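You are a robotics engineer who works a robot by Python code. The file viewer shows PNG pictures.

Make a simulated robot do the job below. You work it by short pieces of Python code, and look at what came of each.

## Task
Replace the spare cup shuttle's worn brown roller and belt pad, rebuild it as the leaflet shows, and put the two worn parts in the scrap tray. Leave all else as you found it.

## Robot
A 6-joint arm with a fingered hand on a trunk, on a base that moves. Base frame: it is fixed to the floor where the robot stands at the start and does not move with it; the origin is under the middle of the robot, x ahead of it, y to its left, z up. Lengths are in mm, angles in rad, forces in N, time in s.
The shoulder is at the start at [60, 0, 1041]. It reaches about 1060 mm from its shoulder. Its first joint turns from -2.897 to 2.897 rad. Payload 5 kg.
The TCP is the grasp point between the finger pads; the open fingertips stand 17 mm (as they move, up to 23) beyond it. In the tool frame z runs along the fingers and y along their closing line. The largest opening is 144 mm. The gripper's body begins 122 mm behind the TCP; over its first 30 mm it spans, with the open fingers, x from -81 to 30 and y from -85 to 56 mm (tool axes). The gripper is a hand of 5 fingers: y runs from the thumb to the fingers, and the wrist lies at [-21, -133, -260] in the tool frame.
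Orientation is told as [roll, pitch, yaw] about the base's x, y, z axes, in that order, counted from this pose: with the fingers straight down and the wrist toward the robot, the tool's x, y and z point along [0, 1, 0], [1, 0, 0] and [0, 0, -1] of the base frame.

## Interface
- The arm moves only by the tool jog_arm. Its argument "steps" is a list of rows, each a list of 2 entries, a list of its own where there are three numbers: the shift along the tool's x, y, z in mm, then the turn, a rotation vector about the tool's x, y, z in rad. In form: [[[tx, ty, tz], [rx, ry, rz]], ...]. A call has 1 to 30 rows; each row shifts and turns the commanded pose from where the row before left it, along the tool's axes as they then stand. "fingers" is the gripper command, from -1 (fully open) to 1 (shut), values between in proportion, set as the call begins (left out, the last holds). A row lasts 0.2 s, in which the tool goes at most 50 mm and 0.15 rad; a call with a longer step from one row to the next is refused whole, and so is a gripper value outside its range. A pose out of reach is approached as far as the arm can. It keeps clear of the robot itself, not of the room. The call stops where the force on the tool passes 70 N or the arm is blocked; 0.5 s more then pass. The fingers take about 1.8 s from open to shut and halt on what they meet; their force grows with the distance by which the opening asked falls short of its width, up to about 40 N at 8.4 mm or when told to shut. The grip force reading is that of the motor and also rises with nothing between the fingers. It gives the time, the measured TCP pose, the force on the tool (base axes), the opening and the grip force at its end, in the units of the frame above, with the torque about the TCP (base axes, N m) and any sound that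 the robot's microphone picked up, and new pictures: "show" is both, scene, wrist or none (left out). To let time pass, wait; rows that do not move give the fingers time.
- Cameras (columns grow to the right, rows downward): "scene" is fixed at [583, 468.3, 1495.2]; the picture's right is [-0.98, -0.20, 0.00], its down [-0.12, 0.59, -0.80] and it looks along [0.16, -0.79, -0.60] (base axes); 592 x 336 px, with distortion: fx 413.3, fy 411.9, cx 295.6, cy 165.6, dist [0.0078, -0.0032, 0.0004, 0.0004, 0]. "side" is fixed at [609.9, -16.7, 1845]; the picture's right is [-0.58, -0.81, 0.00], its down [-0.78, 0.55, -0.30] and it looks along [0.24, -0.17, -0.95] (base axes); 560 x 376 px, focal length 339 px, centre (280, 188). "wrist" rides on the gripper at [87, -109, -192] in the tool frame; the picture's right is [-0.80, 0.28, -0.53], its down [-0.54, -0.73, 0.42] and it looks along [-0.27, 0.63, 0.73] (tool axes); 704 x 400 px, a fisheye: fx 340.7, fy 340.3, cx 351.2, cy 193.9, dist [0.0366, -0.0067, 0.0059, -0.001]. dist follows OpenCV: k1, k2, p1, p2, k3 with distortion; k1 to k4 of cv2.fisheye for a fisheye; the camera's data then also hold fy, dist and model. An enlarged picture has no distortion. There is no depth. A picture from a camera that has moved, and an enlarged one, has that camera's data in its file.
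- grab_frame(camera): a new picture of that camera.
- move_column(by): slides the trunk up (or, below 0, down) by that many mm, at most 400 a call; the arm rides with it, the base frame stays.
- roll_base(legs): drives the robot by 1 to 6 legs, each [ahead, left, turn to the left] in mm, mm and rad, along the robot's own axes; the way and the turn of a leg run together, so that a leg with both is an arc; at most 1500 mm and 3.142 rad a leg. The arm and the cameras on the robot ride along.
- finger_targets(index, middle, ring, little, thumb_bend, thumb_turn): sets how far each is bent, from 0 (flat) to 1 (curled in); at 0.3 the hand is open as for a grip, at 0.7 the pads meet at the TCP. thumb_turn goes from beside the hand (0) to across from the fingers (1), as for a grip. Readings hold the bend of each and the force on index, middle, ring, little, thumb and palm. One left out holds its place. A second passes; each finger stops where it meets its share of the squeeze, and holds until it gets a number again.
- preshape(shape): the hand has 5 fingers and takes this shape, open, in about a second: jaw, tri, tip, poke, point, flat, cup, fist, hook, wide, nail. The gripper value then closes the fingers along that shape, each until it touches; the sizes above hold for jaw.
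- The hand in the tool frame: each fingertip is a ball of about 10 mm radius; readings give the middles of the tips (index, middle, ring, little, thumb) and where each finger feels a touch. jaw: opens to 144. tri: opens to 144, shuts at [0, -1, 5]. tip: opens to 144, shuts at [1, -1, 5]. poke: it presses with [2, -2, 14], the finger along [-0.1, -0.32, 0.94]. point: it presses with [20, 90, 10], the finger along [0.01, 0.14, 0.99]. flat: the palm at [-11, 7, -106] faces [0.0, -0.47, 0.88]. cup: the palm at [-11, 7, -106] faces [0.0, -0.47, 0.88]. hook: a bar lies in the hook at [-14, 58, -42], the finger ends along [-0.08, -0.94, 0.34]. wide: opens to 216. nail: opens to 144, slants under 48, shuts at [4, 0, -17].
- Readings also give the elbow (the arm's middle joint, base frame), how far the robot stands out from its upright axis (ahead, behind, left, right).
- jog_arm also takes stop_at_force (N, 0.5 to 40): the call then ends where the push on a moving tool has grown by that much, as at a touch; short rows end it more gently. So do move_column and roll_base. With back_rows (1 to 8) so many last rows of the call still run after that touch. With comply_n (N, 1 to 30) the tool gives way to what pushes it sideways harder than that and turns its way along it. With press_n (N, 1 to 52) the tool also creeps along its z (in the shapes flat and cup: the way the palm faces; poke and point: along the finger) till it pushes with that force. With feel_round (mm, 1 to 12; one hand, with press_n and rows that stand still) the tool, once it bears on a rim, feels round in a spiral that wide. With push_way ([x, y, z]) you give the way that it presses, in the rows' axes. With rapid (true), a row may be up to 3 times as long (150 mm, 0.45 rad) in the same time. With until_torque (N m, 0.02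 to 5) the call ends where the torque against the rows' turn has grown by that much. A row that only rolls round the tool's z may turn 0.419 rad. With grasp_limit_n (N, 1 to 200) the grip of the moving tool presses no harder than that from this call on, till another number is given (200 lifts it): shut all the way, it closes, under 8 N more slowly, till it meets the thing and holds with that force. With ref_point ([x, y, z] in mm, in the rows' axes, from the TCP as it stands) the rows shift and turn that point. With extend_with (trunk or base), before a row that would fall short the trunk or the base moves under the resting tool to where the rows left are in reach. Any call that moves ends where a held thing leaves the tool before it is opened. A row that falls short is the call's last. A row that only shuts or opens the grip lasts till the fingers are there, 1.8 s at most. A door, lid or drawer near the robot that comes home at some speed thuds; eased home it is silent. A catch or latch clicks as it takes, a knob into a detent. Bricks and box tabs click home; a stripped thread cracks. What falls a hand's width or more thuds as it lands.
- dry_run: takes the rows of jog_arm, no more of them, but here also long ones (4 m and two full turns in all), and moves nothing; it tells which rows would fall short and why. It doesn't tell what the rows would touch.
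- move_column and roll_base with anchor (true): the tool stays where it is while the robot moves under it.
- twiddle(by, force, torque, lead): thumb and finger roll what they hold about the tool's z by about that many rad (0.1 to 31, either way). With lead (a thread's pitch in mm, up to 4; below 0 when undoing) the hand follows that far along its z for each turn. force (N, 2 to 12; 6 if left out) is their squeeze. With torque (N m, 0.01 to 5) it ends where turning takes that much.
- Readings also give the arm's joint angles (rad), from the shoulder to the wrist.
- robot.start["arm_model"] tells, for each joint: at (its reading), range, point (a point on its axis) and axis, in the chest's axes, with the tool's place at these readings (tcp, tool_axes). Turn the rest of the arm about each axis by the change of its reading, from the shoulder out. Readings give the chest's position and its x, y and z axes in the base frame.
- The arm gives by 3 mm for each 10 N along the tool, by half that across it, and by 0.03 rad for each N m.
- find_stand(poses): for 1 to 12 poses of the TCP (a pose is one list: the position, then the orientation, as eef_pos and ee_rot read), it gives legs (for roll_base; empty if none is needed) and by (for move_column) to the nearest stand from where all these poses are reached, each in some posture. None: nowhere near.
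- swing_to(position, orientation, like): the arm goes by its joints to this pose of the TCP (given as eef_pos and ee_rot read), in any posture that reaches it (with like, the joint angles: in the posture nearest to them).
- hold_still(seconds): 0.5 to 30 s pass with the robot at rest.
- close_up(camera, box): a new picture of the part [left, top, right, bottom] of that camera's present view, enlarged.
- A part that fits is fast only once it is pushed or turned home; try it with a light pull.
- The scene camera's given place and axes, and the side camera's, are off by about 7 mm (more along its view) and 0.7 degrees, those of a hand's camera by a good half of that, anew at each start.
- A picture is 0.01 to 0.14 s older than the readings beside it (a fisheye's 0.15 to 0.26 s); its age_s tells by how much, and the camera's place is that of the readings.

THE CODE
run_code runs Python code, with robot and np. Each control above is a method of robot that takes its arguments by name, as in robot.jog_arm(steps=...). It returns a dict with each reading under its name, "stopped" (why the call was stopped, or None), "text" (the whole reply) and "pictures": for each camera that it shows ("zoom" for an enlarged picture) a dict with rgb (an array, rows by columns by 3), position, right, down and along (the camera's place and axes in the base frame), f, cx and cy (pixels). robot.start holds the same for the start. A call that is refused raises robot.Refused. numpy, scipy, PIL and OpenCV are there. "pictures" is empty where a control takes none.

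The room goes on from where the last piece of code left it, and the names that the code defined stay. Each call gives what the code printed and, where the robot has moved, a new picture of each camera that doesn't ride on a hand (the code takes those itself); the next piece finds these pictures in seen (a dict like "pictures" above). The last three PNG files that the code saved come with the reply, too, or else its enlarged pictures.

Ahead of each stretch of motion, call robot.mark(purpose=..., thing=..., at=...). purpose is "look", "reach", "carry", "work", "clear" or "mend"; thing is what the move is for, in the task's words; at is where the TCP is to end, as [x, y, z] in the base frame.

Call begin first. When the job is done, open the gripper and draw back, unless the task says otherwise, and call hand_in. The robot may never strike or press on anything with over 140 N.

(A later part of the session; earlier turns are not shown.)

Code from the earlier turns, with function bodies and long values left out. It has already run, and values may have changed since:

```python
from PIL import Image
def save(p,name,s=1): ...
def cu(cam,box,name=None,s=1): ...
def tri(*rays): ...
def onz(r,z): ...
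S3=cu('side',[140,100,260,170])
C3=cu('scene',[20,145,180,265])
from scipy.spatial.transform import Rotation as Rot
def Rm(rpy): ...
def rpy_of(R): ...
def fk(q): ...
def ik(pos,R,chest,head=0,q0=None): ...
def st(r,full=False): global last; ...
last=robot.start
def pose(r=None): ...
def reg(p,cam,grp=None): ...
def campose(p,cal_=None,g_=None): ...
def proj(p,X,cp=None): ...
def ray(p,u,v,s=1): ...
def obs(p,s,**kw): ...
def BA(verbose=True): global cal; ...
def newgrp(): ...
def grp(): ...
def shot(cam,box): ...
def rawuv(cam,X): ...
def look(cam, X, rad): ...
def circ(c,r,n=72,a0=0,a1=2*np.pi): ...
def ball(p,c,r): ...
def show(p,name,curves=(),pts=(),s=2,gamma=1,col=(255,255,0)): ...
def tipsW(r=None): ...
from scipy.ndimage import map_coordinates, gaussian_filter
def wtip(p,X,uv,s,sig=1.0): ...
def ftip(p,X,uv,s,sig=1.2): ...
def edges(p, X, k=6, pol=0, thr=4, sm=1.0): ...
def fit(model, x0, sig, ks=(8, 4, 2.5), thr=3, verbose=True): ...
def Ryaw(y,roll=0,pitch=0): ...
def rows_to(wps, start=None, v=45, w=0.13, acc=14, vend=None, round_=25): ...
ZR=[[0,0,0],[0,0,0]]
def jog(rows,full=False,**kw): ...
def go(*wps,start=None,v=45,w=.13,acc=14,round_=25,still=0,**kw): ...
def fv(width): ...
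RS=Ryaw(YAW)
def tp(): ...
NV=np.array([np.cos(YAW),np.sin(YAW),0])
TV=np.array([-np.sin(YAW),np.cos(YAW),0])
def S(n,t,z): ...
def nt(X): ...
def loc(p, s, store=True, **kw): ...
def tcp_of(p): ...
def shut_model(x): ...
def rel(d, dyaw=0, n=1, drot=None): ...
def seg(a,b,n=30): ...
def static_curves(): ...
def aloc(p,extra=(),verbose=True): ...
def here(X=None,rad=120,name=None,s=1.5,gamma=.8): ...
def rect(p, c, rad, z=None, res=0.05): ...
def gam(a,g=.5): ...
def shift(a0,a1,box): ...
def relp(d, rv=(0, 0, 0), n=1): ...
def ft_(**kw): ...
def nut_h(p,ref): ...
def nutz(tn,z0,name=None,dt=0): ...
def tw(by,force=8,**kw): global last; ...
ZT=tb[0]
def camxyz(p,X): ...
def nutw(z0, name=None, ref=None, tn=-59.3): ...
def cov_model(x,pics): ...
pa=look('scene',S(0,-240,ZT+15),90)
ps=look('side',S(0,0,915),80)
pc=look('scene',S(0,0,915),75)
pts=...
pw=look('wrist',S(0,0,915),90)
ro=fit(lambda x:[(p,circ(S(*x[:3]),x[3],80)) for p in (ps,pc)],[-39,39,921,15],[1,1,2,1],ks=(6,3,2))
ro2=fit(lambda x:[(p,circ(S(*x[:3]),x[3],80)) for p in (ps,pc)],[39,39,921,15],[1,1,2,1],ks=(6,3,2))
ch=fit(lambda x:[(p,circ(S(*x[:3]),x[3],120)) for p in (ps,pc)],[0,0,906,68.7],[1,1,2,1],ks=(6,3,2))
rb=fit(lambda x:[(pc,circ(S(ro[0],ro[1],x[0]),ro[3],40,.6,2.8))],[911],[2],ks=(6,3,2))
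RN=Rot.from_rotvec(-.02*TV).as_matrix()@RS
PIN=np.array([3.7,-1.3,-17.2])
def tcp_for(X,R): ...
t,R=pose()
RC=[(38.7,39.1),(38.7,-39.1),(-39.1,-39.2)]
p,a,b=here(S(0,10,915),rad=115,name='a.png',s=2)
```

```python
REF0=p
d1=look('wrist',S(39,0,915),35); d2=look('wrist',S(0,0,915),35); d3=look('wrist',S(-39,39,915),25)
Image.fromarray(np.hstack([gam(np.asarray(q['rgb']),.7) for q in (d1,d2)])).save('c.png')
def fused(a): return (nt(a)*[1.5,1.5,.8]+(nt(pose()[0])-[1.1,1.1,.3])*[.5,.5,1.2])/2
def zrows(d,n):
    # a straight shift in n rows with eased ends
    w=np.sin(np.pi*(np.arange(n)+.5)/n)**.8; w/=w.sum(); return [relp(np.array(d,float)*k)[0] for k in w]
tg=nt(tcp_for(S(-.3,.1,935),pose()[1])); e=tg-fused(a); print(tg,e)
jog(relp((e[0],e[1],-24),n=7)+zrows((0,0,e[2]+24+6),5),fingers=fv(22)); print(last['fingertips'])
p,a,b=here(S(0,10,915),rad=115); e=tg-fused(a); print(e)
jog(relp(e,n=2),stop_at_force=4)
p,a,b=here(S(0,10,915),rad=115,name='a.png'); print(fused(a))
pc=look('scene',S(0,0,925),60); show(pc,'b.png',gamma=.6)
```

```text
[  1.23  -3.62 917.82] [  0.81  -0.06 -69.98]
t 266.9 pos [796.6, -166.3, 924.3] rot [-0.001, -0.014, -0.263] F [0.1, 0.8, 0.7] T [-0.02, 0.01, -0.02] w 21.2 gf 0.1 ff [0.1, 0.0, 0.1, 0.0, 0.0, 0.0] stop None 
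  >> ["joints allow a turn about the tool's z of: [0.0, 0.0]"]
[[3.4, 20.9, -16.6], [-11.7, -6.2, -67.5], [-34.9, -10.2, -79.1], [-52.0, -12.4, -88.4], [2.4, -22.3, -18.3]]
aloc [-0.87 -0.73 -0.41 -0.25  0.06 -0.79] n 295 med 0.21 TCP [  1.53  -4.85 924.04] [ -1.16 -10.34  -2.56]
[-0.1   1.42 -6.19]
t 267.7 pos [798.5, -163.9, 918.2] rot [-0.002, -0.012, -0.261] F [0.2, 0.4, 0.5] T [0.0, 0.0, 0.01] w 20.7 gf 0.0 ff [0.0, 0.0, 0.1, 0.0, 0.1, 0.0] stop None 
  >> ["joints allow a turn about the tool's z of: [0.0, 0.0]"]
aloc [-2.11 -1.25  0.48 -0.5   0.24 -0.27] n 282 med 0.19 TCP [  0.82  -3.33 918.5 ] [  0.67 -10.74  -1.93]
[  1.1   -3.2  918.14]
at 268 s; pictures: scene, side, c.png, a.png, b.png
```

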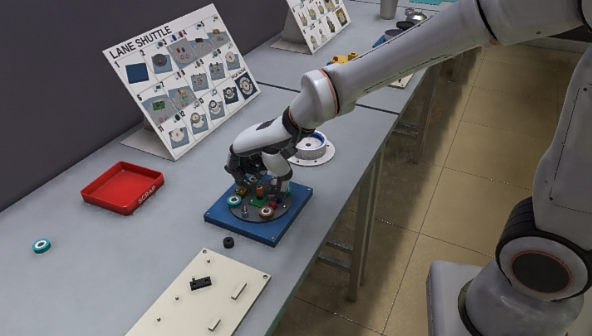

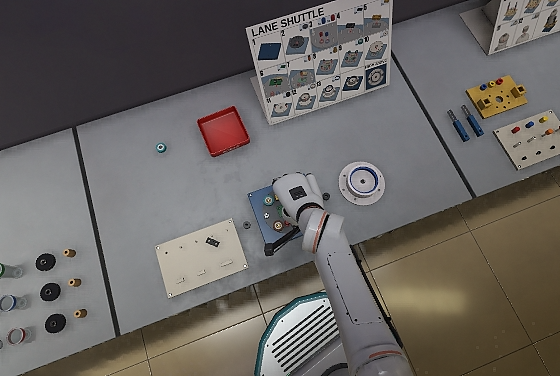

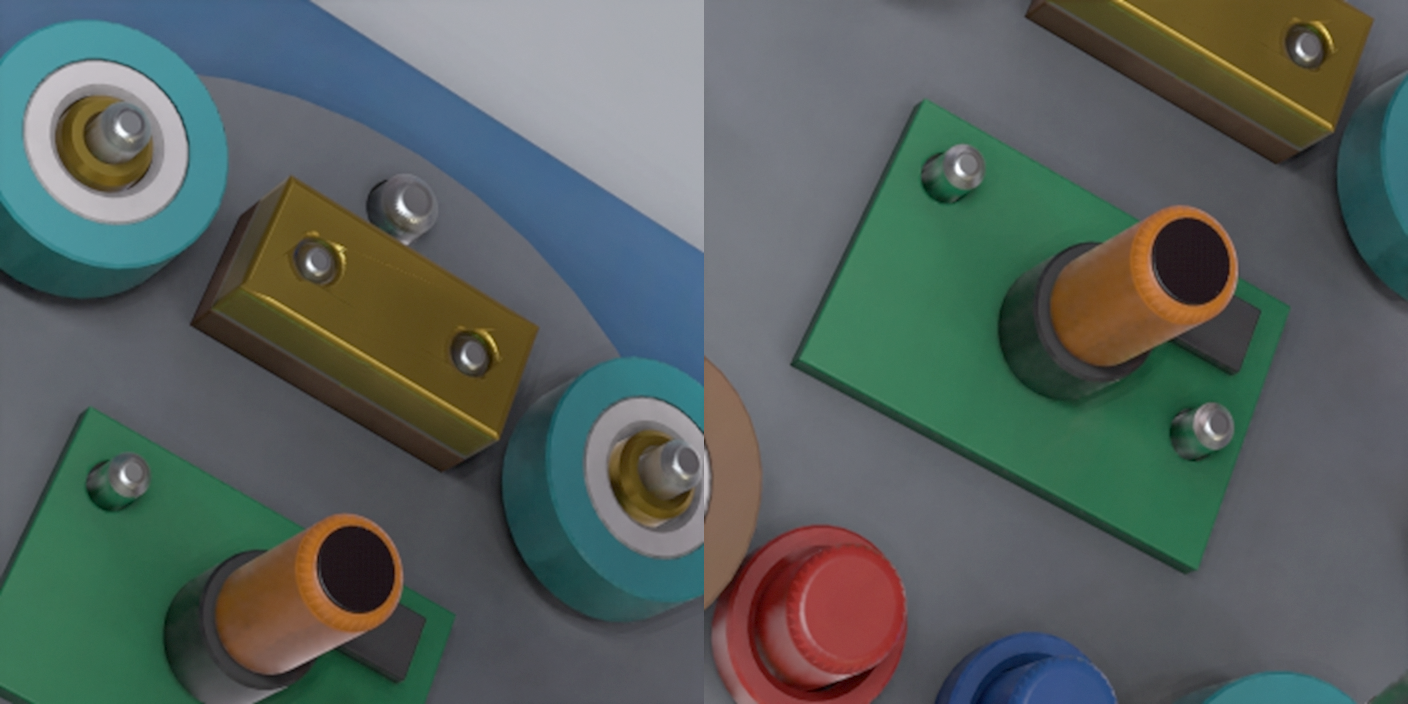

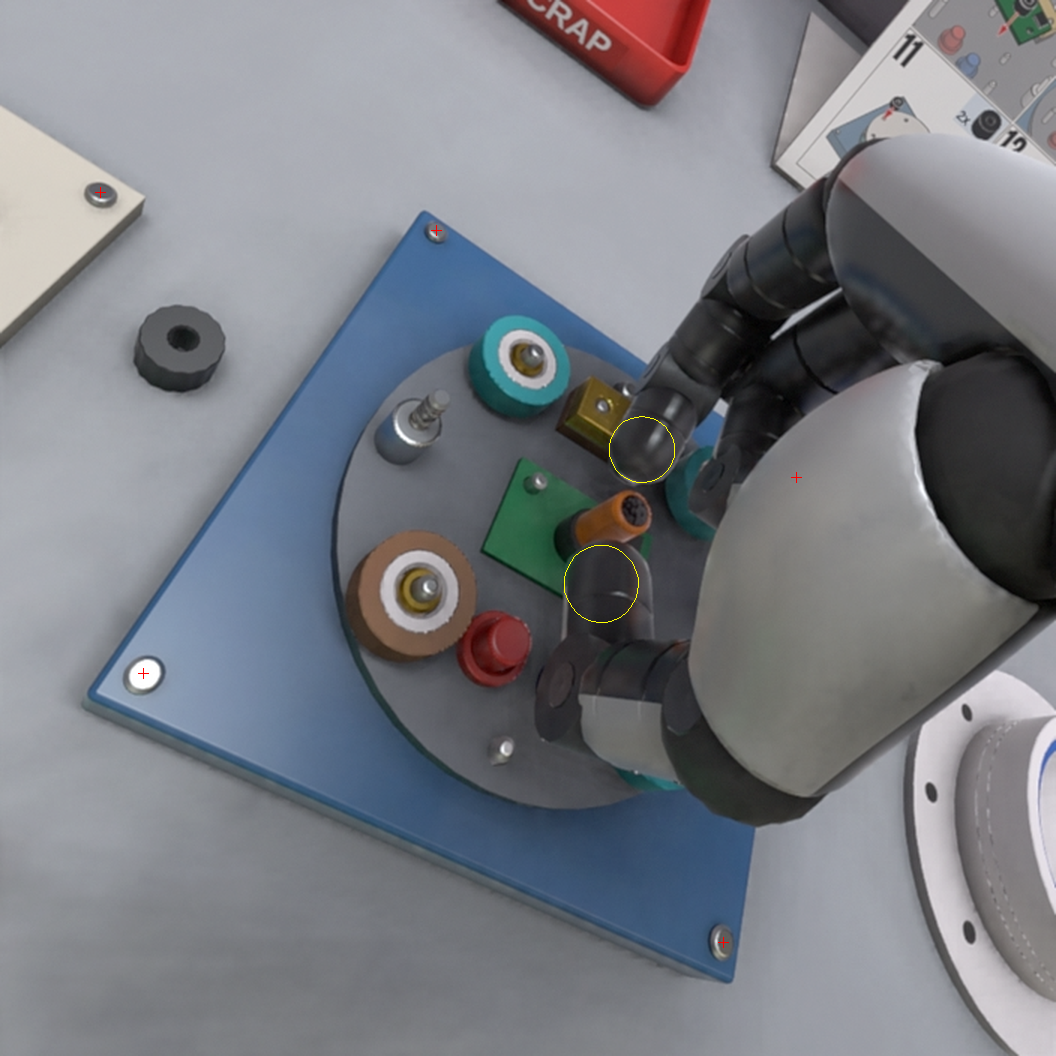

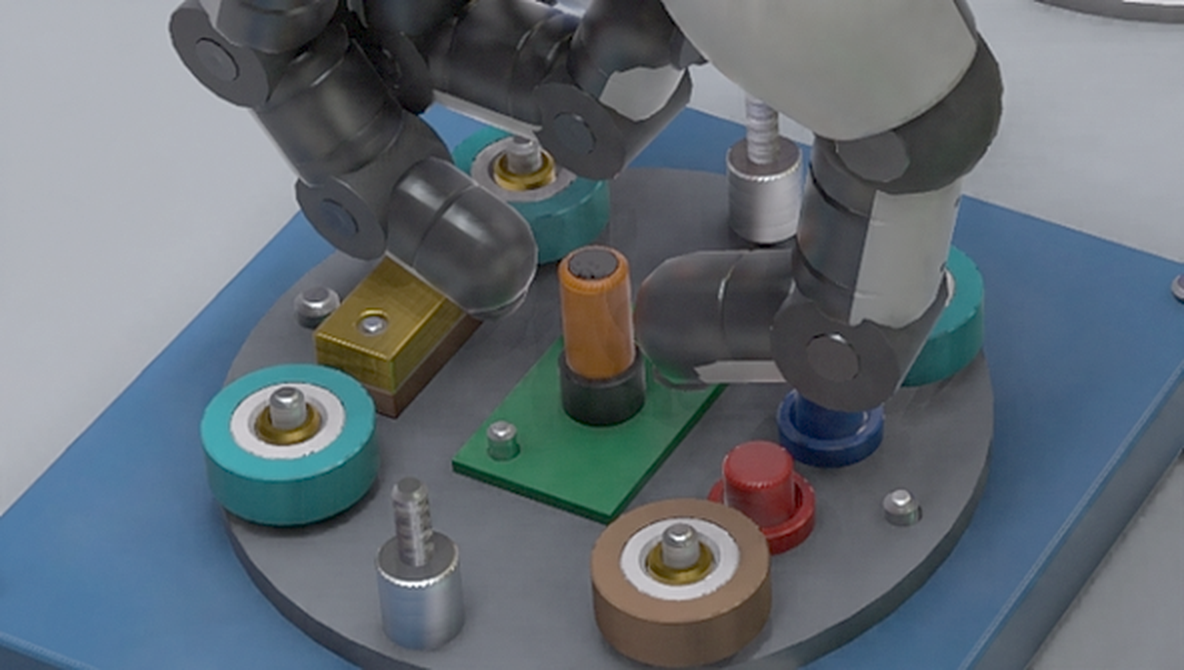

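```python
jog(relp((-.5,0,0))+[ZR]*3,fingers=1,grasp_limit_n=10); print(last['fingertips'])
p,a,b=here(S(0,10,915),rad=115); sensG=(a,b); pw0=look('wrist',S(0,0,925),40)
robot.mark(purpose='carry',thing='sensor with its board, to the table',at=S(0,0,930).round(1).tolist())
jog(relp((-.8,0,2))+relp((0,0,4),n=2)+[ZR]*2,stop_at_force=6); print(last['fingertips'])
pc=look('scene',S(0,0,920),75); show(pc,'b.png',gamma=.6)
```

```text
t 269.4 pos [796.6, -162.8, 919.2] rot [-0.003, -0.014, -0.262] F [0.3, 0.7, -0.2] T [0.01, 0.0, -0.01] w 8.0 gf 9.5 ff [7.6, 0.1, 0.1, 0.0, 7.4, 0.0] stop None 
  >> ['mean force: [0.42, -0.14, -0.07]', 'touch: [[4.2, 5.5, -17.0], -, -, -, [4.0, -5.7, -17.3]]', "joints allow a turn about the tool's z of: [0.0, 0.0]"]
[[5.4, 12.8, -15.9], [-11.8, -6.0, -78.5], [-35.2, -8.8, -89.2], [-53.0, -9.5, -97.9], [3.2, -14.7, -18.7]]
aloc [-1.11  0.1  -1.   -0.4   0.31  0.31] n 295 med 0.26 TCP [  0.47  -2.92 918.19] [ -1.   -11.8   -3.21]
t 270.6 pos [796.1, -164.1, 923.1] rot [-0.003, -0.014, -0.262] F [1.1, -0.6, 0.3] T [0.0, 0.02, -0.02] w 7.9 gf 9.5 ff [7.8, 0.0, 0.0, 0.0, 7.3, 0.1] stop None 
  >> ['mean force: [0.84, 0.08, 0.27]', 'touch: [[3.5, 6.1, -16.4], -, -, -, [4.1, -6.3, -18.7]]', "joints allow a turn about the tool's z of: [0.0, 0.0]"]
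[[5.4, 12.8, -15.9], [-11.8, -2.8, -82.9], [-37.1, -6.4, -93.0], [-52.5, -7.9, -100.0], [3.2, -14.7, -18.7]]
at 271 s; pictures: scene, side, b.png
```

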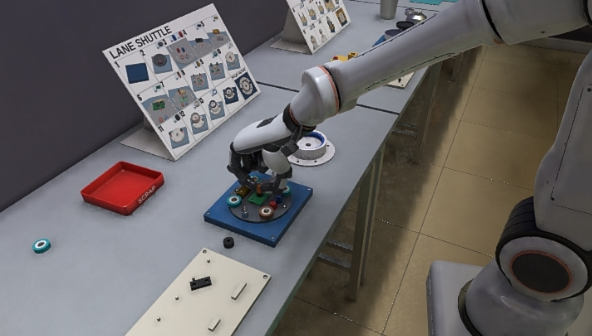

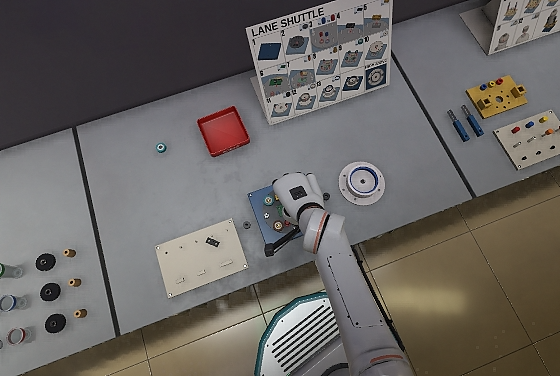

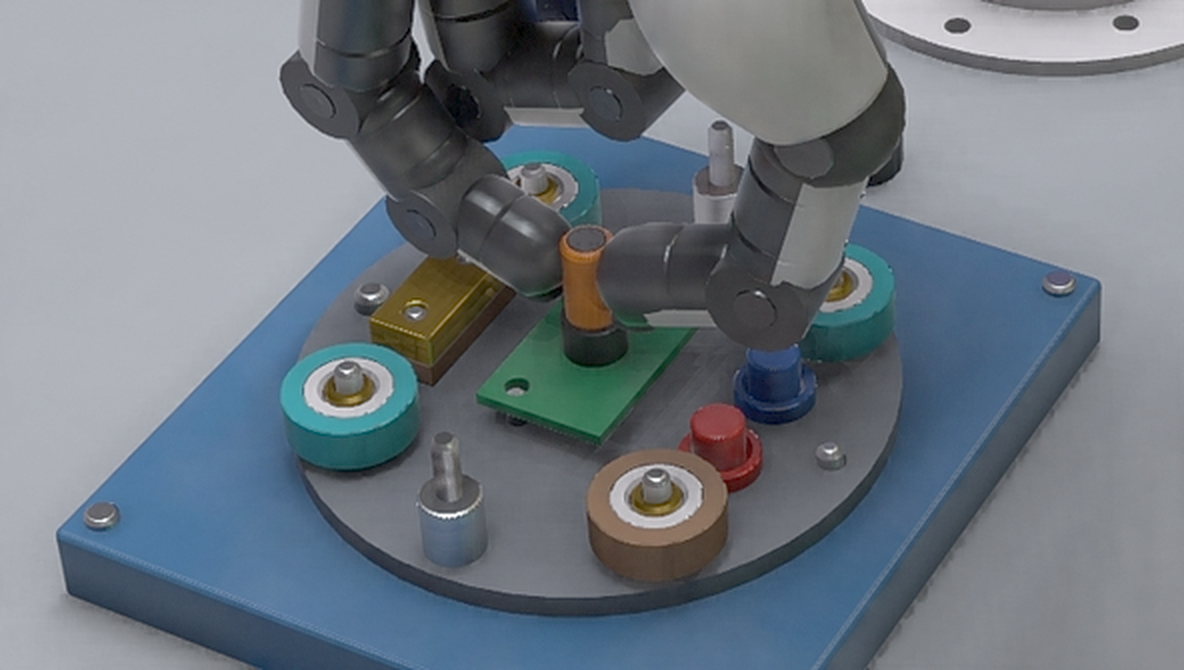

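```python
robot.mark(purpose='carry',thing='sensor with its board, to the table',at=S(156,-60,ZT+11.6).round(1).tolist())
t,R=pose()
jog(relp((0,0,5),n=2))
t,R=pose()
go((t+[0,0,30],R),(S(156,-60,958),R),(S(156,-60,ZT+17),R),v=40,acc=11,round_=22)
jog(relp((0,0,-10),n=7),stop_at_force=2)
pcbSet=pose()
pc=look('scene',S(156,-56,ZT+20),50); show(pc,'a.png',gamma=.6,s=1.5)
```

```text
t 271.5 pos [797.1, -162.0, 928.5] rot [-0.003, -0.014, -0.262] F [0.6, 0.1, 0.6] T [-0.03, 0.02, -0.01] w 7.9 gf 10.4 ff [7.7, 0.0, 0.0, 0.1, 7.7, 0.0] stop None 
  >> ['touch: [[4.2, 5.5, -17.1], -, -, -, [4.2, -6.5, -18.5]]', "joints allow a turn about the tool's z of: [0.0, 0.0]"]
t 274.5 pos [931.0, -260.2, 900.7] rot [-0.003, -0.014, -0.262] F [0.4, 0.6, -0.2] T [-0.01, -0.02, 0.0] w 7.9 gf 11.1 ff [7.5, 0.1, 0.1, 0.0, 7.6, 0.0] stop None 
  >> ['touch: [[4.2, 6.1, -17.2], -, -, -, [4.3, -6.4, -17.6]]', "joints allow a turn about the tool's z of: [0.0, 0.0]"]
t 276.3 pos [930.6, -260.4, 891.1] rot [-0.003, -0.014, -0.262] F [-0.6, -0.4, 0.2] T [0.02, 0.0, 0.01] w 7.9 gf 10.5 ff [7.6, 0.1, 0.0, 0.0, 7.8, 0.1] stop None 
  >> ['touch: [[3.9, 6.1, -16.6], -, -, -, [4.0, -5.4, -17.9]]', "joints allow a turn about the tool's z of: [0.0, 0.0]"]
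at 276 s; pictures: scene, side, a.png
```

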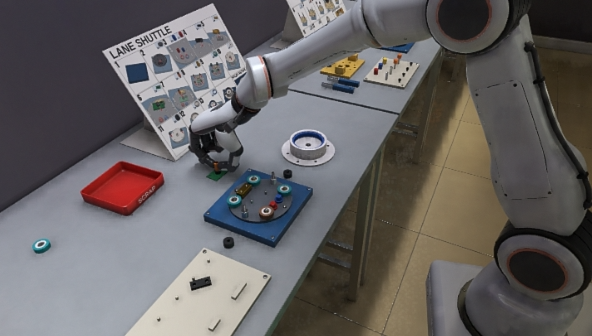

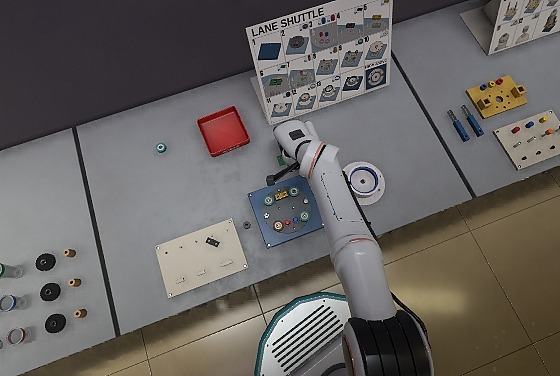

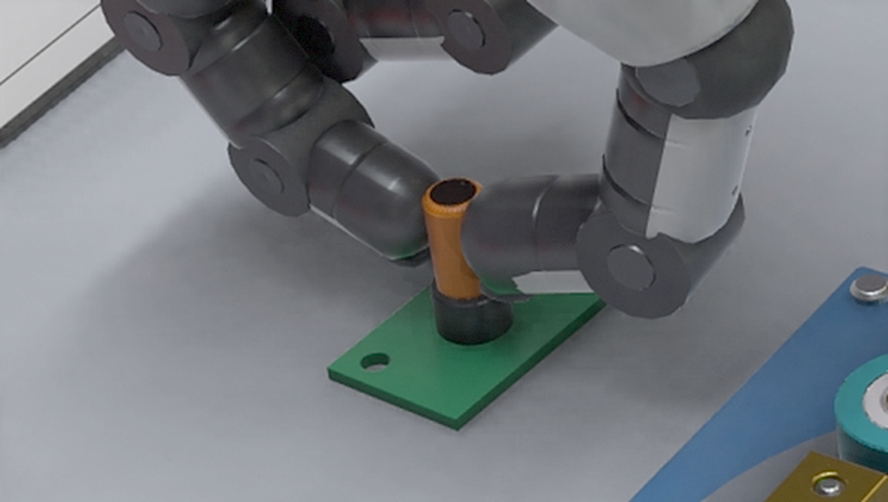

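```python
jog(relp((0,0,-4),n=4),stop_at_force=1.5)
pcbSet=pose()
robot.mark(purpose='clear',thing='sensor with its board',at=S(156,-60,940).round(1).tolist())
jog([ZR],fingers=fv(22))
t,R=pose()
tg=nt(tcp_for(S(-39.2,39.1,917.5),R))
robot.mark(purpose='reach',thing='worn brown roller',at=S(*tg).round(1).tolist())
go((t+[0,0,62],R),(S(tg[0],tg[1],960),R),(S(tg[0],tg[1],tg[2]+22),R),v=45,round_=25,fingers=fv(40))
print(last['fingertips'])
p,a,b=here(S(0,10,915),rad=115,name='a.png'); print(tg,fused(a))
pc=look('scene',S(60,0,915),130); show(pc,'b.png',gamma=.6)
```

```text
t 277.4 pos [930.3, -260.1, 890.6] rot [-0.003, -0.014, -0.262] F [0.0, -0.6, 1.2] T [-0.01, -0.01, 0.0] w 7.8 gf 9.3 ff [7.6, 0.0, 0.0, 0.0, 7.8, 0.0] stop stopped in row 2: the force on the tool changed by as much as was asked; the commanded pose now lies on the row's line, as far along as the tool got 
  >> ['touch: [[3.5, 5.7, -17.4], -, -, -, [4.6, -6.0, -18.0]]', "joints allow a turn about the tool's z of: [0.0, 0.0]"]
t 278.9 pos [930.5, -260.0, 890.4] rot [-0.001, -0.011, -0.261] F [-0.5, -0.3, -0.5] T [-0.01, 0.01, 0.0] w 22.4 gf 0.0 ff [0.1, 0.0, 0.1, 0.0, 0.0, 0.0] stop None 
  >> ['mean force: [-0.01, 0.13, 0.27]', "joints allow a turn about the tool's z of: [0.0, 0.0]"]
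t 282.0 pos [768.8, -118.9, 922.0] rot [-0.002, -0.014, -0.263] F [-0.7, -0.3, 0.4] T [-0.03, 0.0, 0.02] w 36.5 gf 0.1 ff [0.1, 0.1, 0.0, 0.1, 0.0, 0.0] stop None 
  >> ["joints allow a turn about the tool's z of: [0.0, 0.0]"]
[[3.1, 29.8, -15.4], [-12.4, -4.6, -66.8], [-35.3, -10.1, -77.9], [-52.1, -11.5, -87.1], [2.5, -32.4, -18.5]]
aloc [-1.02 -0.55 -0.34  0.16  0.    0.23] n 219 med 0.39 TCP [-38.44  33.5  920.6 ] [  0.28 -12.33  -3.75]
[-37.71  35.38 900.32] [-38.42  33.38 921.26]
at 282 s; pictures: scene, side, a.png, b.png
```

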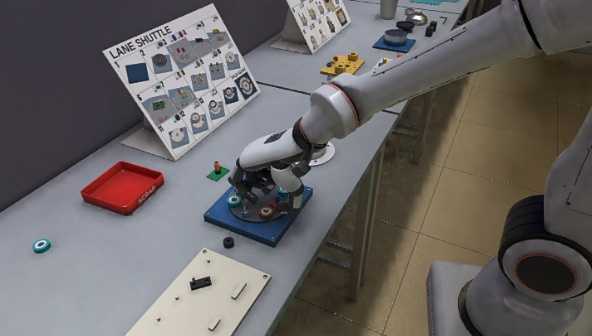

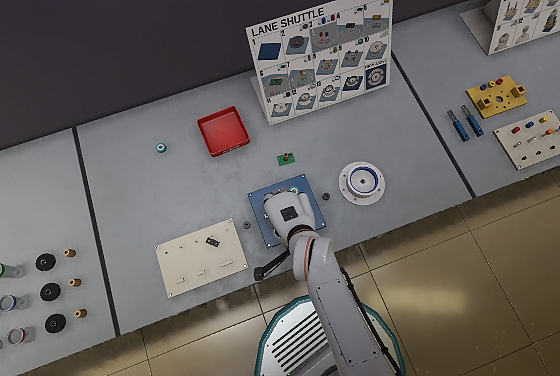

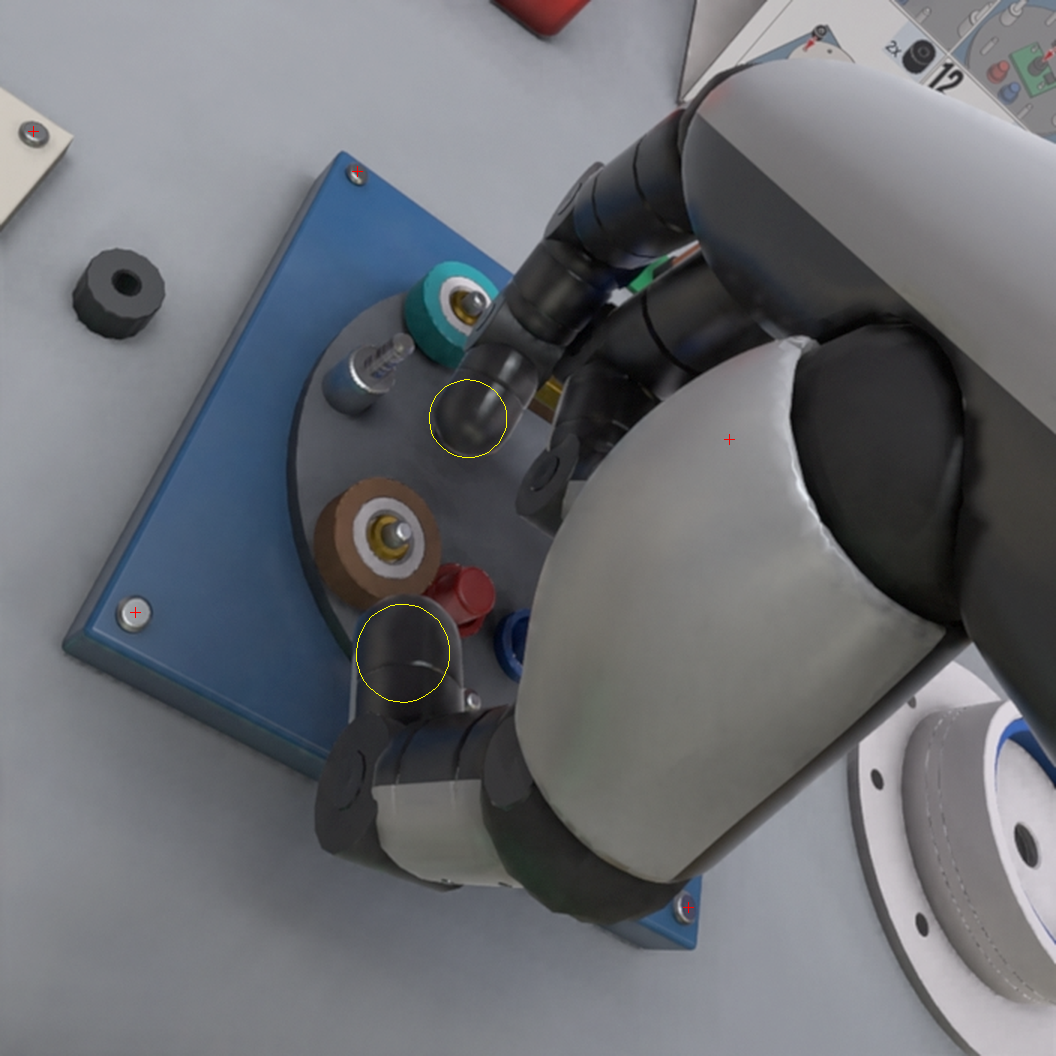

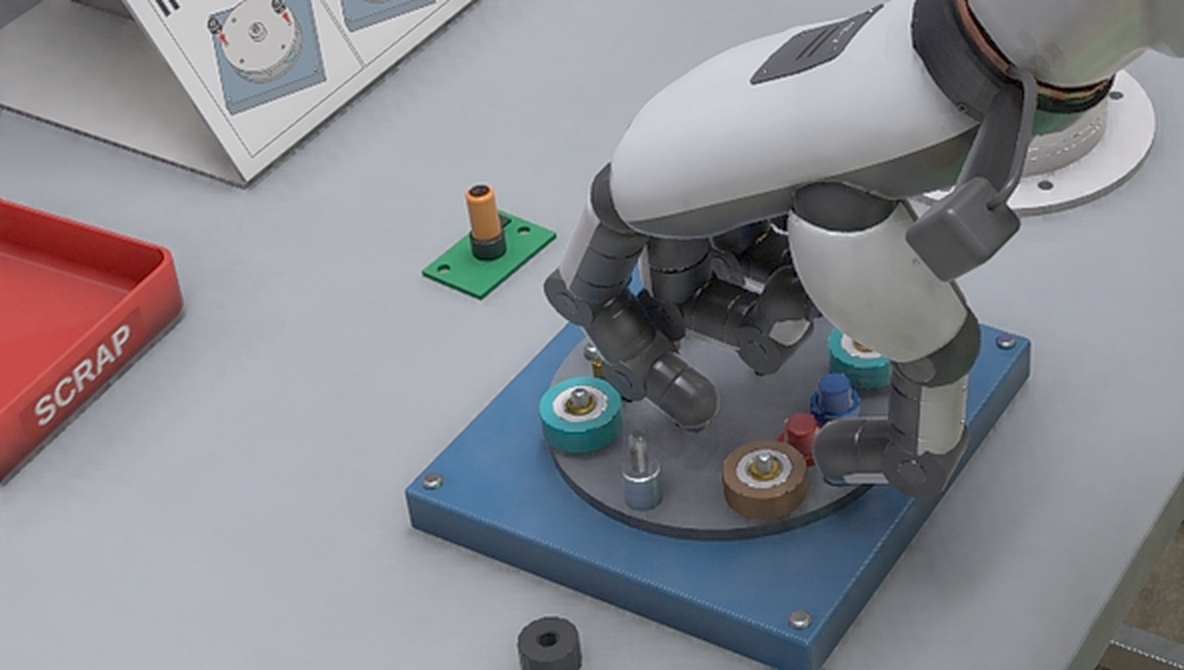

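```python
e=tg+[0,0,1.8]-fused(a); print(e)
jog(zrows((e[0],e[1],e[2]+5),3),fingers=fv(37))
jog(relp((0,0,-5),n=3),stop_at_force=2.5)
jog([ZR]*3,fingers=1,grasp_limit_n=12); print(last['fingertips'])
p,a,b=here(S(0,10,915),rad=115); rolG=(a,b); print(fused(a))
robot.mark(purpose='carry',thing='worn brown roller, to the scrap tray',at=S(292,75,900).round(1).tolist())
jog(relp((-.8,0,2))+relp((0,0,10),n=4),stop_at_force=5); print(last['fingertips'])
pc=look('scene',S(-20,20,920),65); show(pc,'b.png',gamma=.6)
```

```text
[  0.71   2.01 -19.14]
t 283.0 pos [770.7, -116.9, 906.3] rot [-0.002, -0.014, -0.263] F [0.3, 0.5, -0.9] T [0.01, 0.01, 0.03] w 38.0 gf 0.0 ff [0.0, 0.0, 0.0, 0.1, 0.0, 0.1] stop None 
  >> ["joints allow a turn about the tool's z of: [0.0, 0.0]"]
t 283.9 pos [770.3, -117.4, 903.5] rot [-0.002, -0.014, -0.263] F [-0.5, -0.7, -0.1] T [0.0, 0.04, 0.01] w 38.0 gf 0.0 ff [0.0, 0.1, 0.1, 0.0, 0.0, 0.0] stop None 
  >> ["joints allow a turn about the tool's z of: [0.0, 0.0]"]
t 285.7 pos [770.2, -117.4, 903.5] rot [-0.002, -0.014, -0.263] F [-0.4, 1.1, 0.0] T [0.04, -0.01, 0.03] w 22.9 gf 11.9 ff [10.3, 0.0, 0.0, 0.0, 10.2, 0.0] stop None 
  >> ['mean force: [-0.03, -0.28, -0.06]', 'touch: [[4.0, 12.8, -16.5], -, -, -, [4.0, -16.9, -19.0]]', "joints allow a turn about the tool's z of: [0.0, 0.0]"]
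[[4.2, 20.8, -16.6], [-11.6, -5.2, -81.3], [-34.7, -9.2, -89.6], [-52.2, -8.7, -98.0], [3.1, -25.3, -17.6]]
aloc [ 0.16 -1.46 -1.78  0.67 -0.    0.02] n 220 med 0.35 TCP [-37.54  35.21 901.11] [ -1.25 -14.3   -2.48]
[-37.51  35.11 902.37]
t 287.0 pos [769.2, -117.6, 914.2] rot [-0.002, -0.016, -0.263] F [0.8, -0.3, -1.0] T [0.02, 0.04, -0.03] w 23.0 gf 11.6 ff [11.1, 0.0, 0.0, 0.1, 9.7, 0.0] stop None 
  >> ['touch: [[4.6, 13.7, -15.8], -, -, -, [3.9, -16.6, -18.1]]', "joints allow a turn about the tool's z of: [0.0, 0.0]"]
[[4.2, 20.8, -16.6], [-11.9, -3.1, -84.0], [-36.2, -6.9, -92.7], [-52.2, -7.5, -99.6], [3.1, -25.3, -17.6]]
at 287 s; pictures: scene, side, b.png
```

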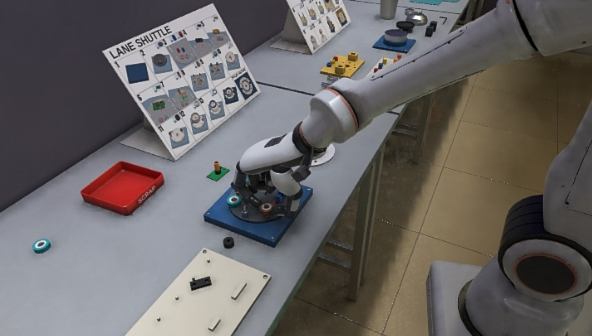

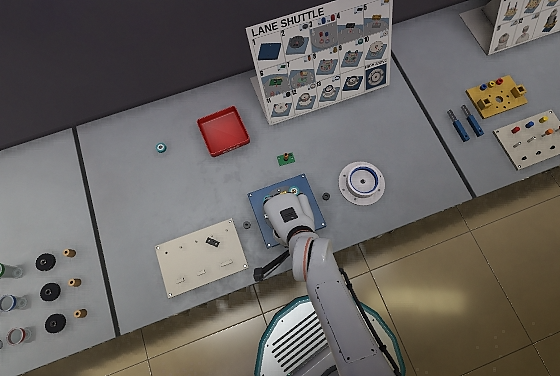

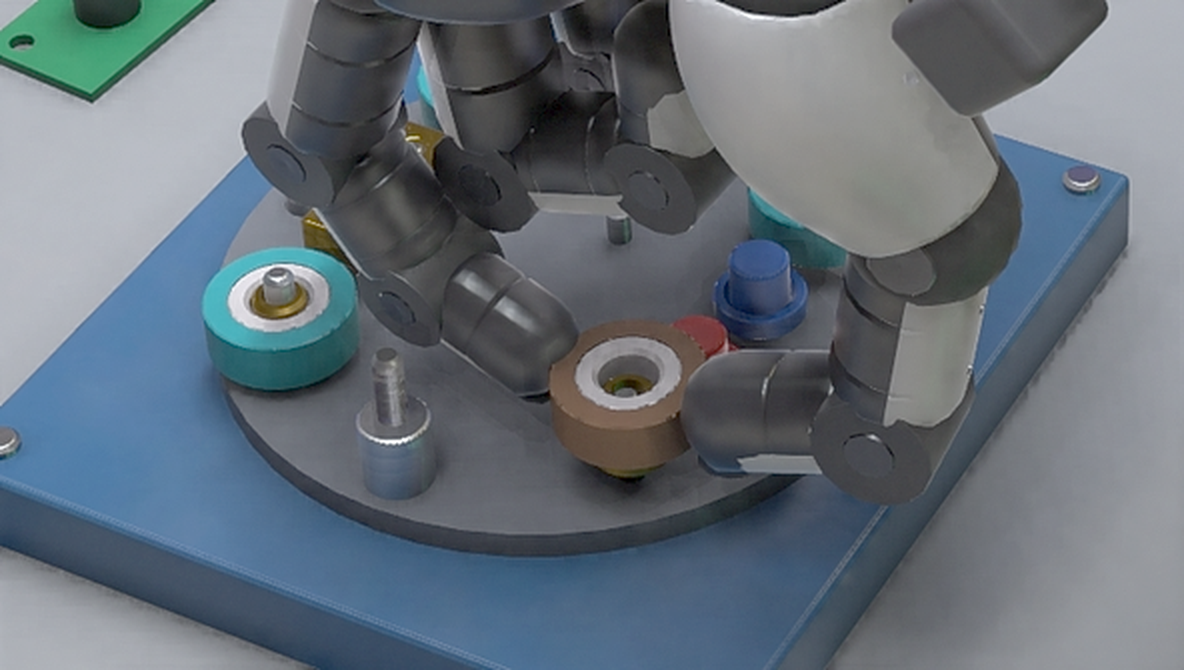

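```python
p,a,b=here(S(0,10,915),rad=115)
pc=look('scene',S(-39,39,920),28); pw=look('wrist',S(-39,39,924),28)
x=fit(lambda x:[(q,circ(S(*x[:3]),r_,60)) for q in (pc,pw) for r_ in (14.9,10.0)],[-39.2,39.1,931.5],[2,2,2],ks=(10,5,2.5)); 
show(pc,'a.png',[circ(S(*x[:3]),14.9),circ(S(-39.2,39.1,906.6),2.6)],gamma=.5); show(pw,'b.png',[circ(S(*x[:3]),14.9),circ(S(-39.2,39.1,925.8),1.5)],gamma=.6,s=1.2)
```

```text
aloc [-0.49 -0.39 -1.53  0.47 -0.25 -0.33] n 222 med 0.39 TCP [-38.3   34.69 911.03] [ -0.14 -13.12  -2.94]
fit [-41.72  40.99 934.76] n 154 med 0.68 sd [0.14 0.15 0.22]
at 287 s; pictures: a.png, b.png
```

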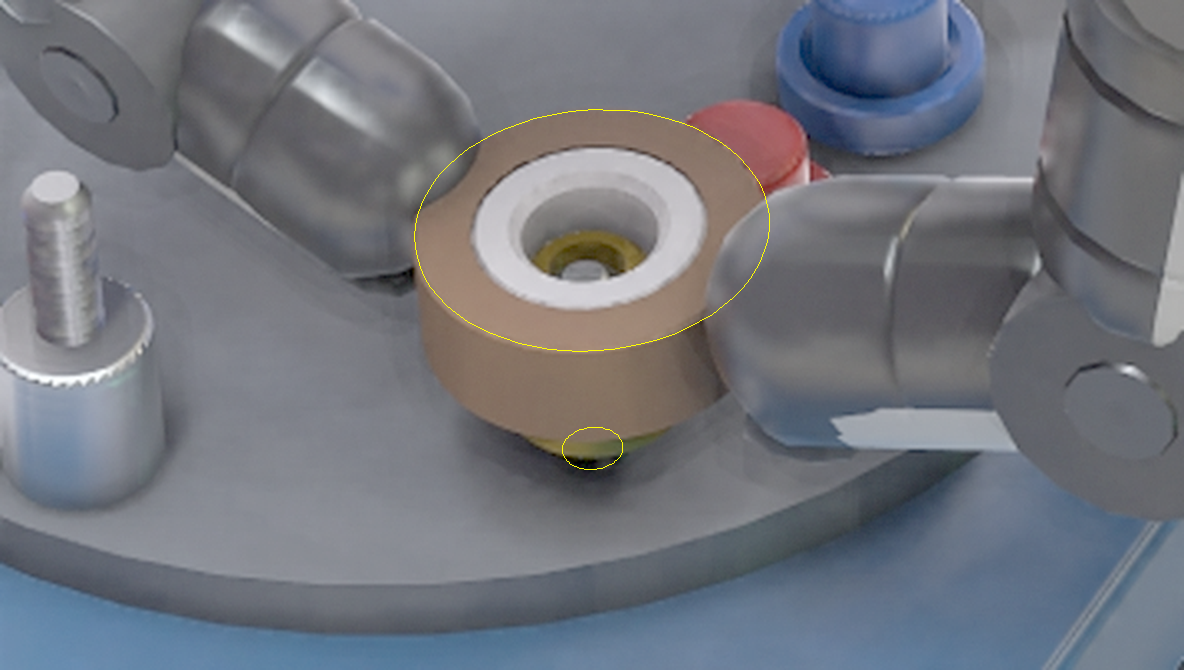

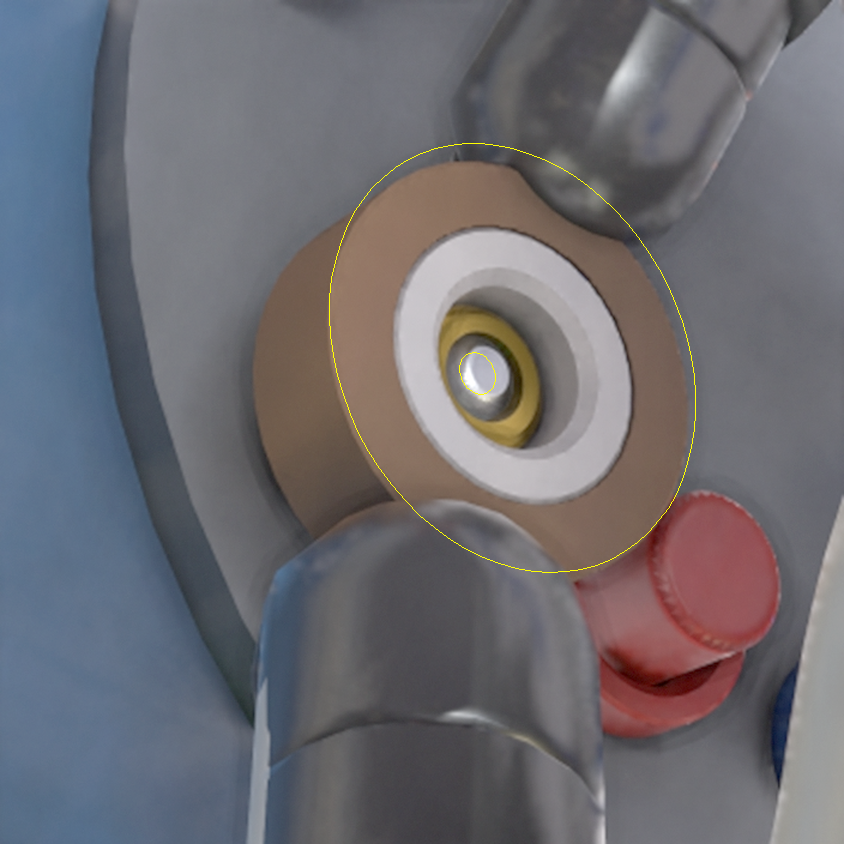

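```python
rw=fit(lambda x:[(q,circ(S(-39.2+x[1],39.1+x[2],920.45),x[0],60)) for q in (d3,)],[9.6,0,0],[.5,1,1],ks=(8,4,2))
def rolmodel(x,pics):
    Rr=Rot.from_rotvec(x[3]*NV+x[4]*TV).as_matrix()
    return [(q,circ([0,0,0],r_,60)@Rr.T+S(*x[:3])) for q in pics for r_ in (14.85,rw[0])]
x=fit(lambda x:rolmodel(x,(pc,pw)),[-39.2,39.1,931.5,0,0],[1,1,1,.04,.04],ks=(10,5,2.5)); print(x[3:]*1e3)
show(pw,'c.png',[m[1] for m in rolmodel(x,(pw,))],gamma=.6,s=1)
```

```text
fit [ 9.66  0.16 -0.26] n 60 med 0.05 sd [0.02 0.03 0.03]
fit [-40.61  39.72 933.31  -0.03   0.02] n 141 med 0.46 sd [0.13 0.16 0.19 0.01 0.01]
[-28.73  15.09]
at 287 s; pictures: c.png
```

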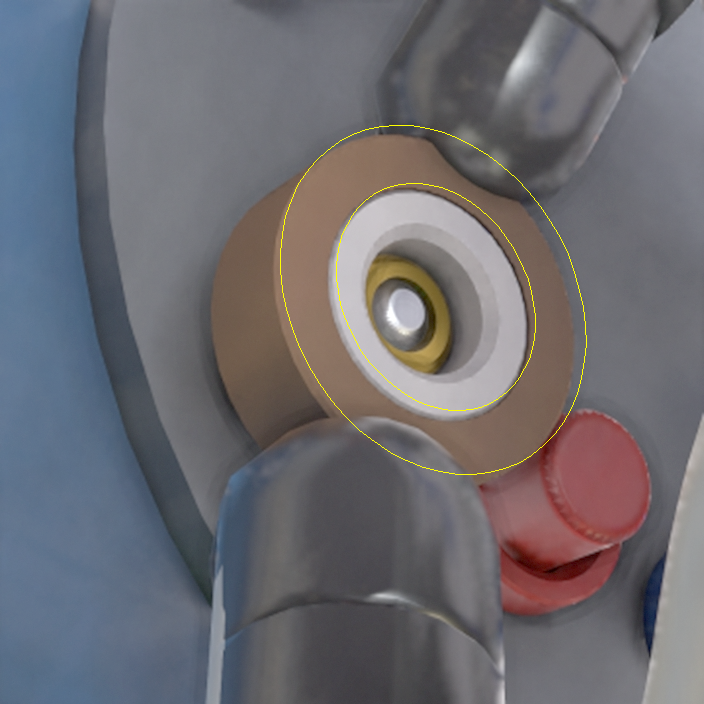

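```python
import itertools
def gscore(M,sg=2.0):
    sc=0
    for m in M:
        p=m[0]; key='g%.1f'%sg
        if key not in p:
            a=np.sqrt(np.asarray(p['rgb']).astype(float)/255)*255
            p[key]=(np.stack([gaussian_filter(a[:,:,c],sg,order=(0,1)) for c in range(3)]),np.stack([gaussian_filter(a[:,:,c],sg,order=(1,0)) for c in range(3)]))
        gx,gy=p[key]; uv=proj(p,m[1]); tg=np.gradient(uv,axis=0); tg/=np.linalg.norm(tg,axis=1)[:,None]; H,W=gx.shape[1:]
        iu=np.round(uv).astype(int); ok=((iu>=0)&(iu<[W,H])).all(1); u,v=iu[ok].T
        sc+=np.sqrt(np.linalg.norm(gx[:,v,u]*tg[ok,1]-gy[:,v,u]*tg[ok,0],axis=0)).sum()
    return sc
def gfit(model,x0,sig,grid,ks=(4,2.5),thr=1.5,sg=2.0,verbose=True):
    # grid: {index: offsets}
    x0=np.array(x0,float); best=(-1,x0); idx=list(grid)
    for d in itertools.product(*[grid[i] for i in idx]):
        x=x0.copy(); x[idx]+=d; s=gscore(model(x),sg)
        if s>best[0]: best=(s,x)
    return fit(model,best[1],sig,ks=ks,thr=thr,verbose=verbose)
G=lambda r,s:np.arange(-r,r+1e-6,s)
x=gfit(lambda x:rolmodel(x,(pc,pw)),[-39.2,39.1,931.,0,0],[1,1,1,.04,.04],{0:G(2,.4),1:G(2,.4),2:G(2.5,.5)}); print(x[3:]*1e3)
show(pw,'c.png',[m[1] for m in rolmodel(x,(pw,))],gamma=.6,s=1)
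```

```text
fit [-41.41  40.3  933.44   0.02   0.03] n 189 med 0.76 sd [0.13 0.12 0.2  0.   0.01]
[16.67 26.26]
at 287 s; pictures: c.png
```

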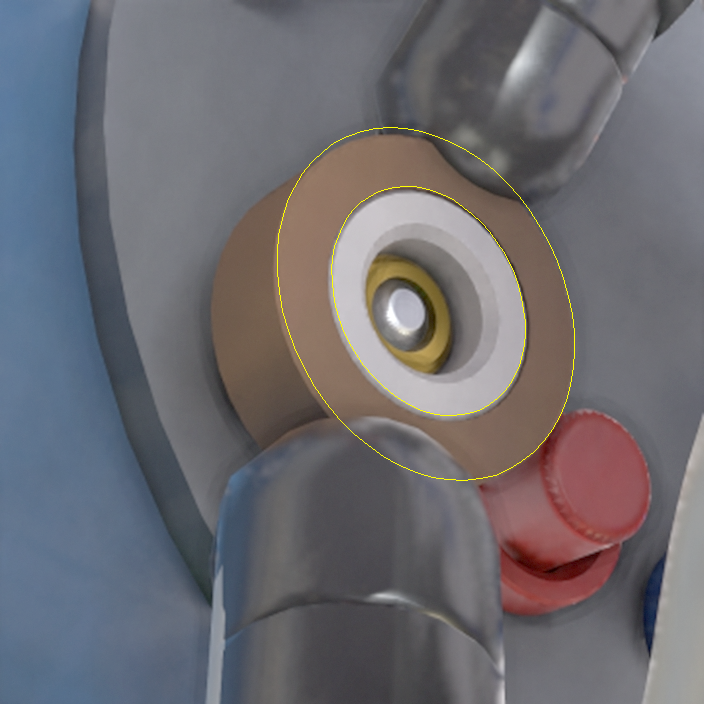

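```python
jog(relp((.9,-.3,1))+relp((0,0,5),n=3),stop_at_force=5)
pc=look('scene',S(-39,39,922),30); show(pc,'a.png',gamma=.5)
```

```text
t 288.3 pos [771.0, -118.0, 920.4] rot [-0.002, -0.014, -0.263] F [-0.2, -0.1, -0.5] T [0.01, 0.02, -0.01] w 23.0 gf 12.2 ff [10.6, 0.0, 0.1, 0.0, 10.4, 0.0] stop None 
  >> ['touch: [[3.7, 14.1, -16.0], -, -, -, [4.4, -16.1, -18.8]]', "joints allow a turn about the tool's z of: [0.0, 0.0]"]
at 288 s; pictures: scene, side, a.png
```

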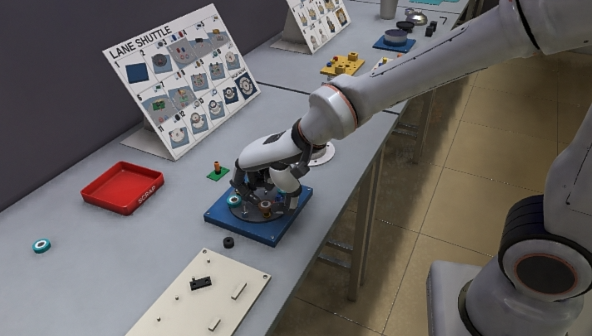

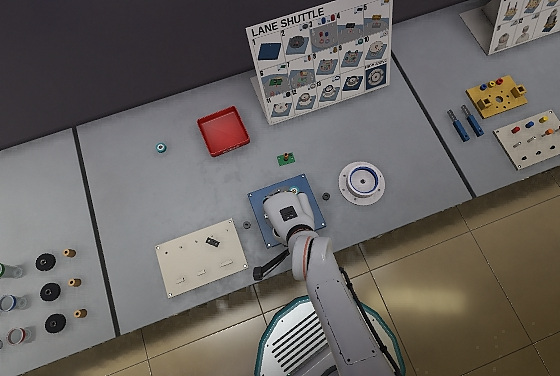

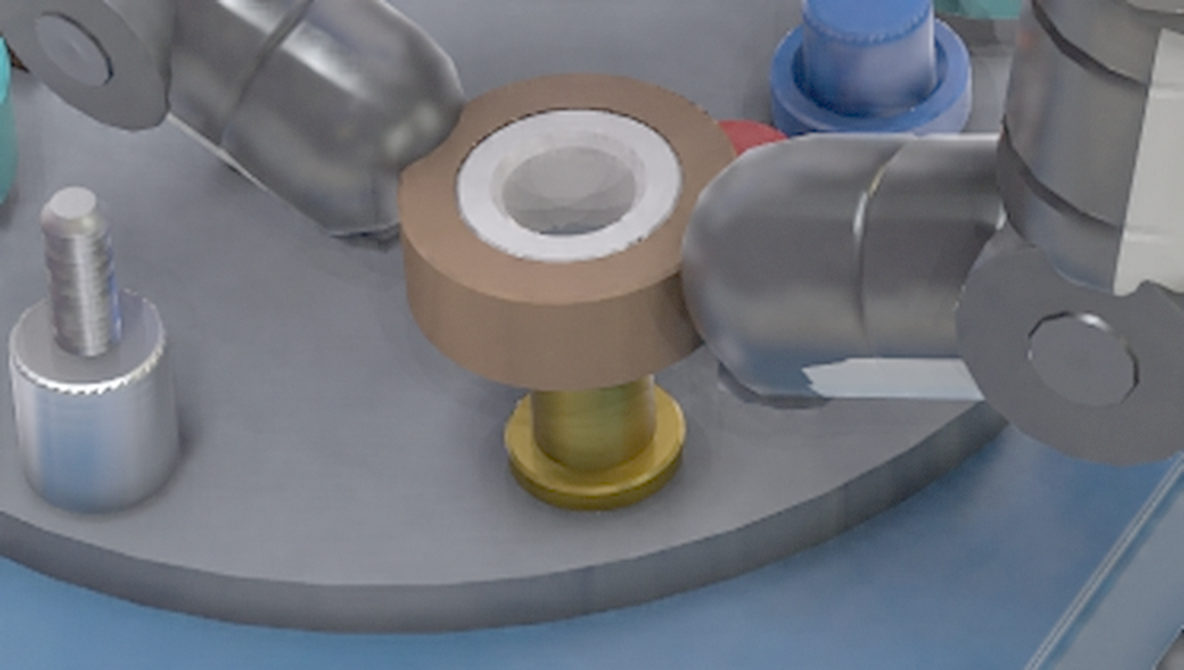

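```python
TR={}
for n,u,v in [('roller',(193,489),(263,552)),('nl',(668,553),(733,347)),('fr',(878,107),(706,90)),('fl',(533,245),(484,262)),('nr',(1020,410),(937,155))]:
    X,e=tri(ray(S3,*u,2),ray(C3,*v,2)); print(n,nt(X),e)
for n,u in [('near rim',(700,548)),('near rim',(990,430)),('far rim',(570,222)),('far rim',(850,110)),('left rim',(540,285)),('left rim',(645,520)),('right rim',(900,145)),('right rim',(1012,380))]:
    print(n,nt(onz(ray(S3,*u,2),910)))
pc=look('scene',S(-39,39,940),75); T=tipsW(); 
cv=[seg(S(n_,50,900),S(n_,50,980),2) for n_ in range(-120,60,20)]+[seg(S(-120,50,z_),S(40,50,z_),2) for z_ in range(900,990,20)]
show(pc,'a.png',cv,gamma=.6); print([nt(x) for x in T[[0,4]]])
```

```text
roller [324.62 290.31 890.83] [0. 0.]
nl [238.62 149.09 907.16] [0.2 0.2]
fr [367.71  34.54 909.89] [0.3 0.3]
fl [359.46 158.2  910.06] [0.1 0.1]
nr [244.38  27.04 911.67] [0.4 0.4]
near rim [235.46 138.91 910.  ]
near rim [241.59  38.21 910.  ]
far rim [363.28 144.22 910.  ]
far rim [370.18  43.86 910.  ]
left rim [344.4  160.22 910.  ]
left rim [251.14 152.58 910.  ]
right rim [351.52  32.34 910.  ]
right rim [255.99  25.65 910.  ]
[array([-14.79,  39.72, 937.28]), array([-60.91,  38.73, 937.64])]
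at 288 s; pictures: a.png
```

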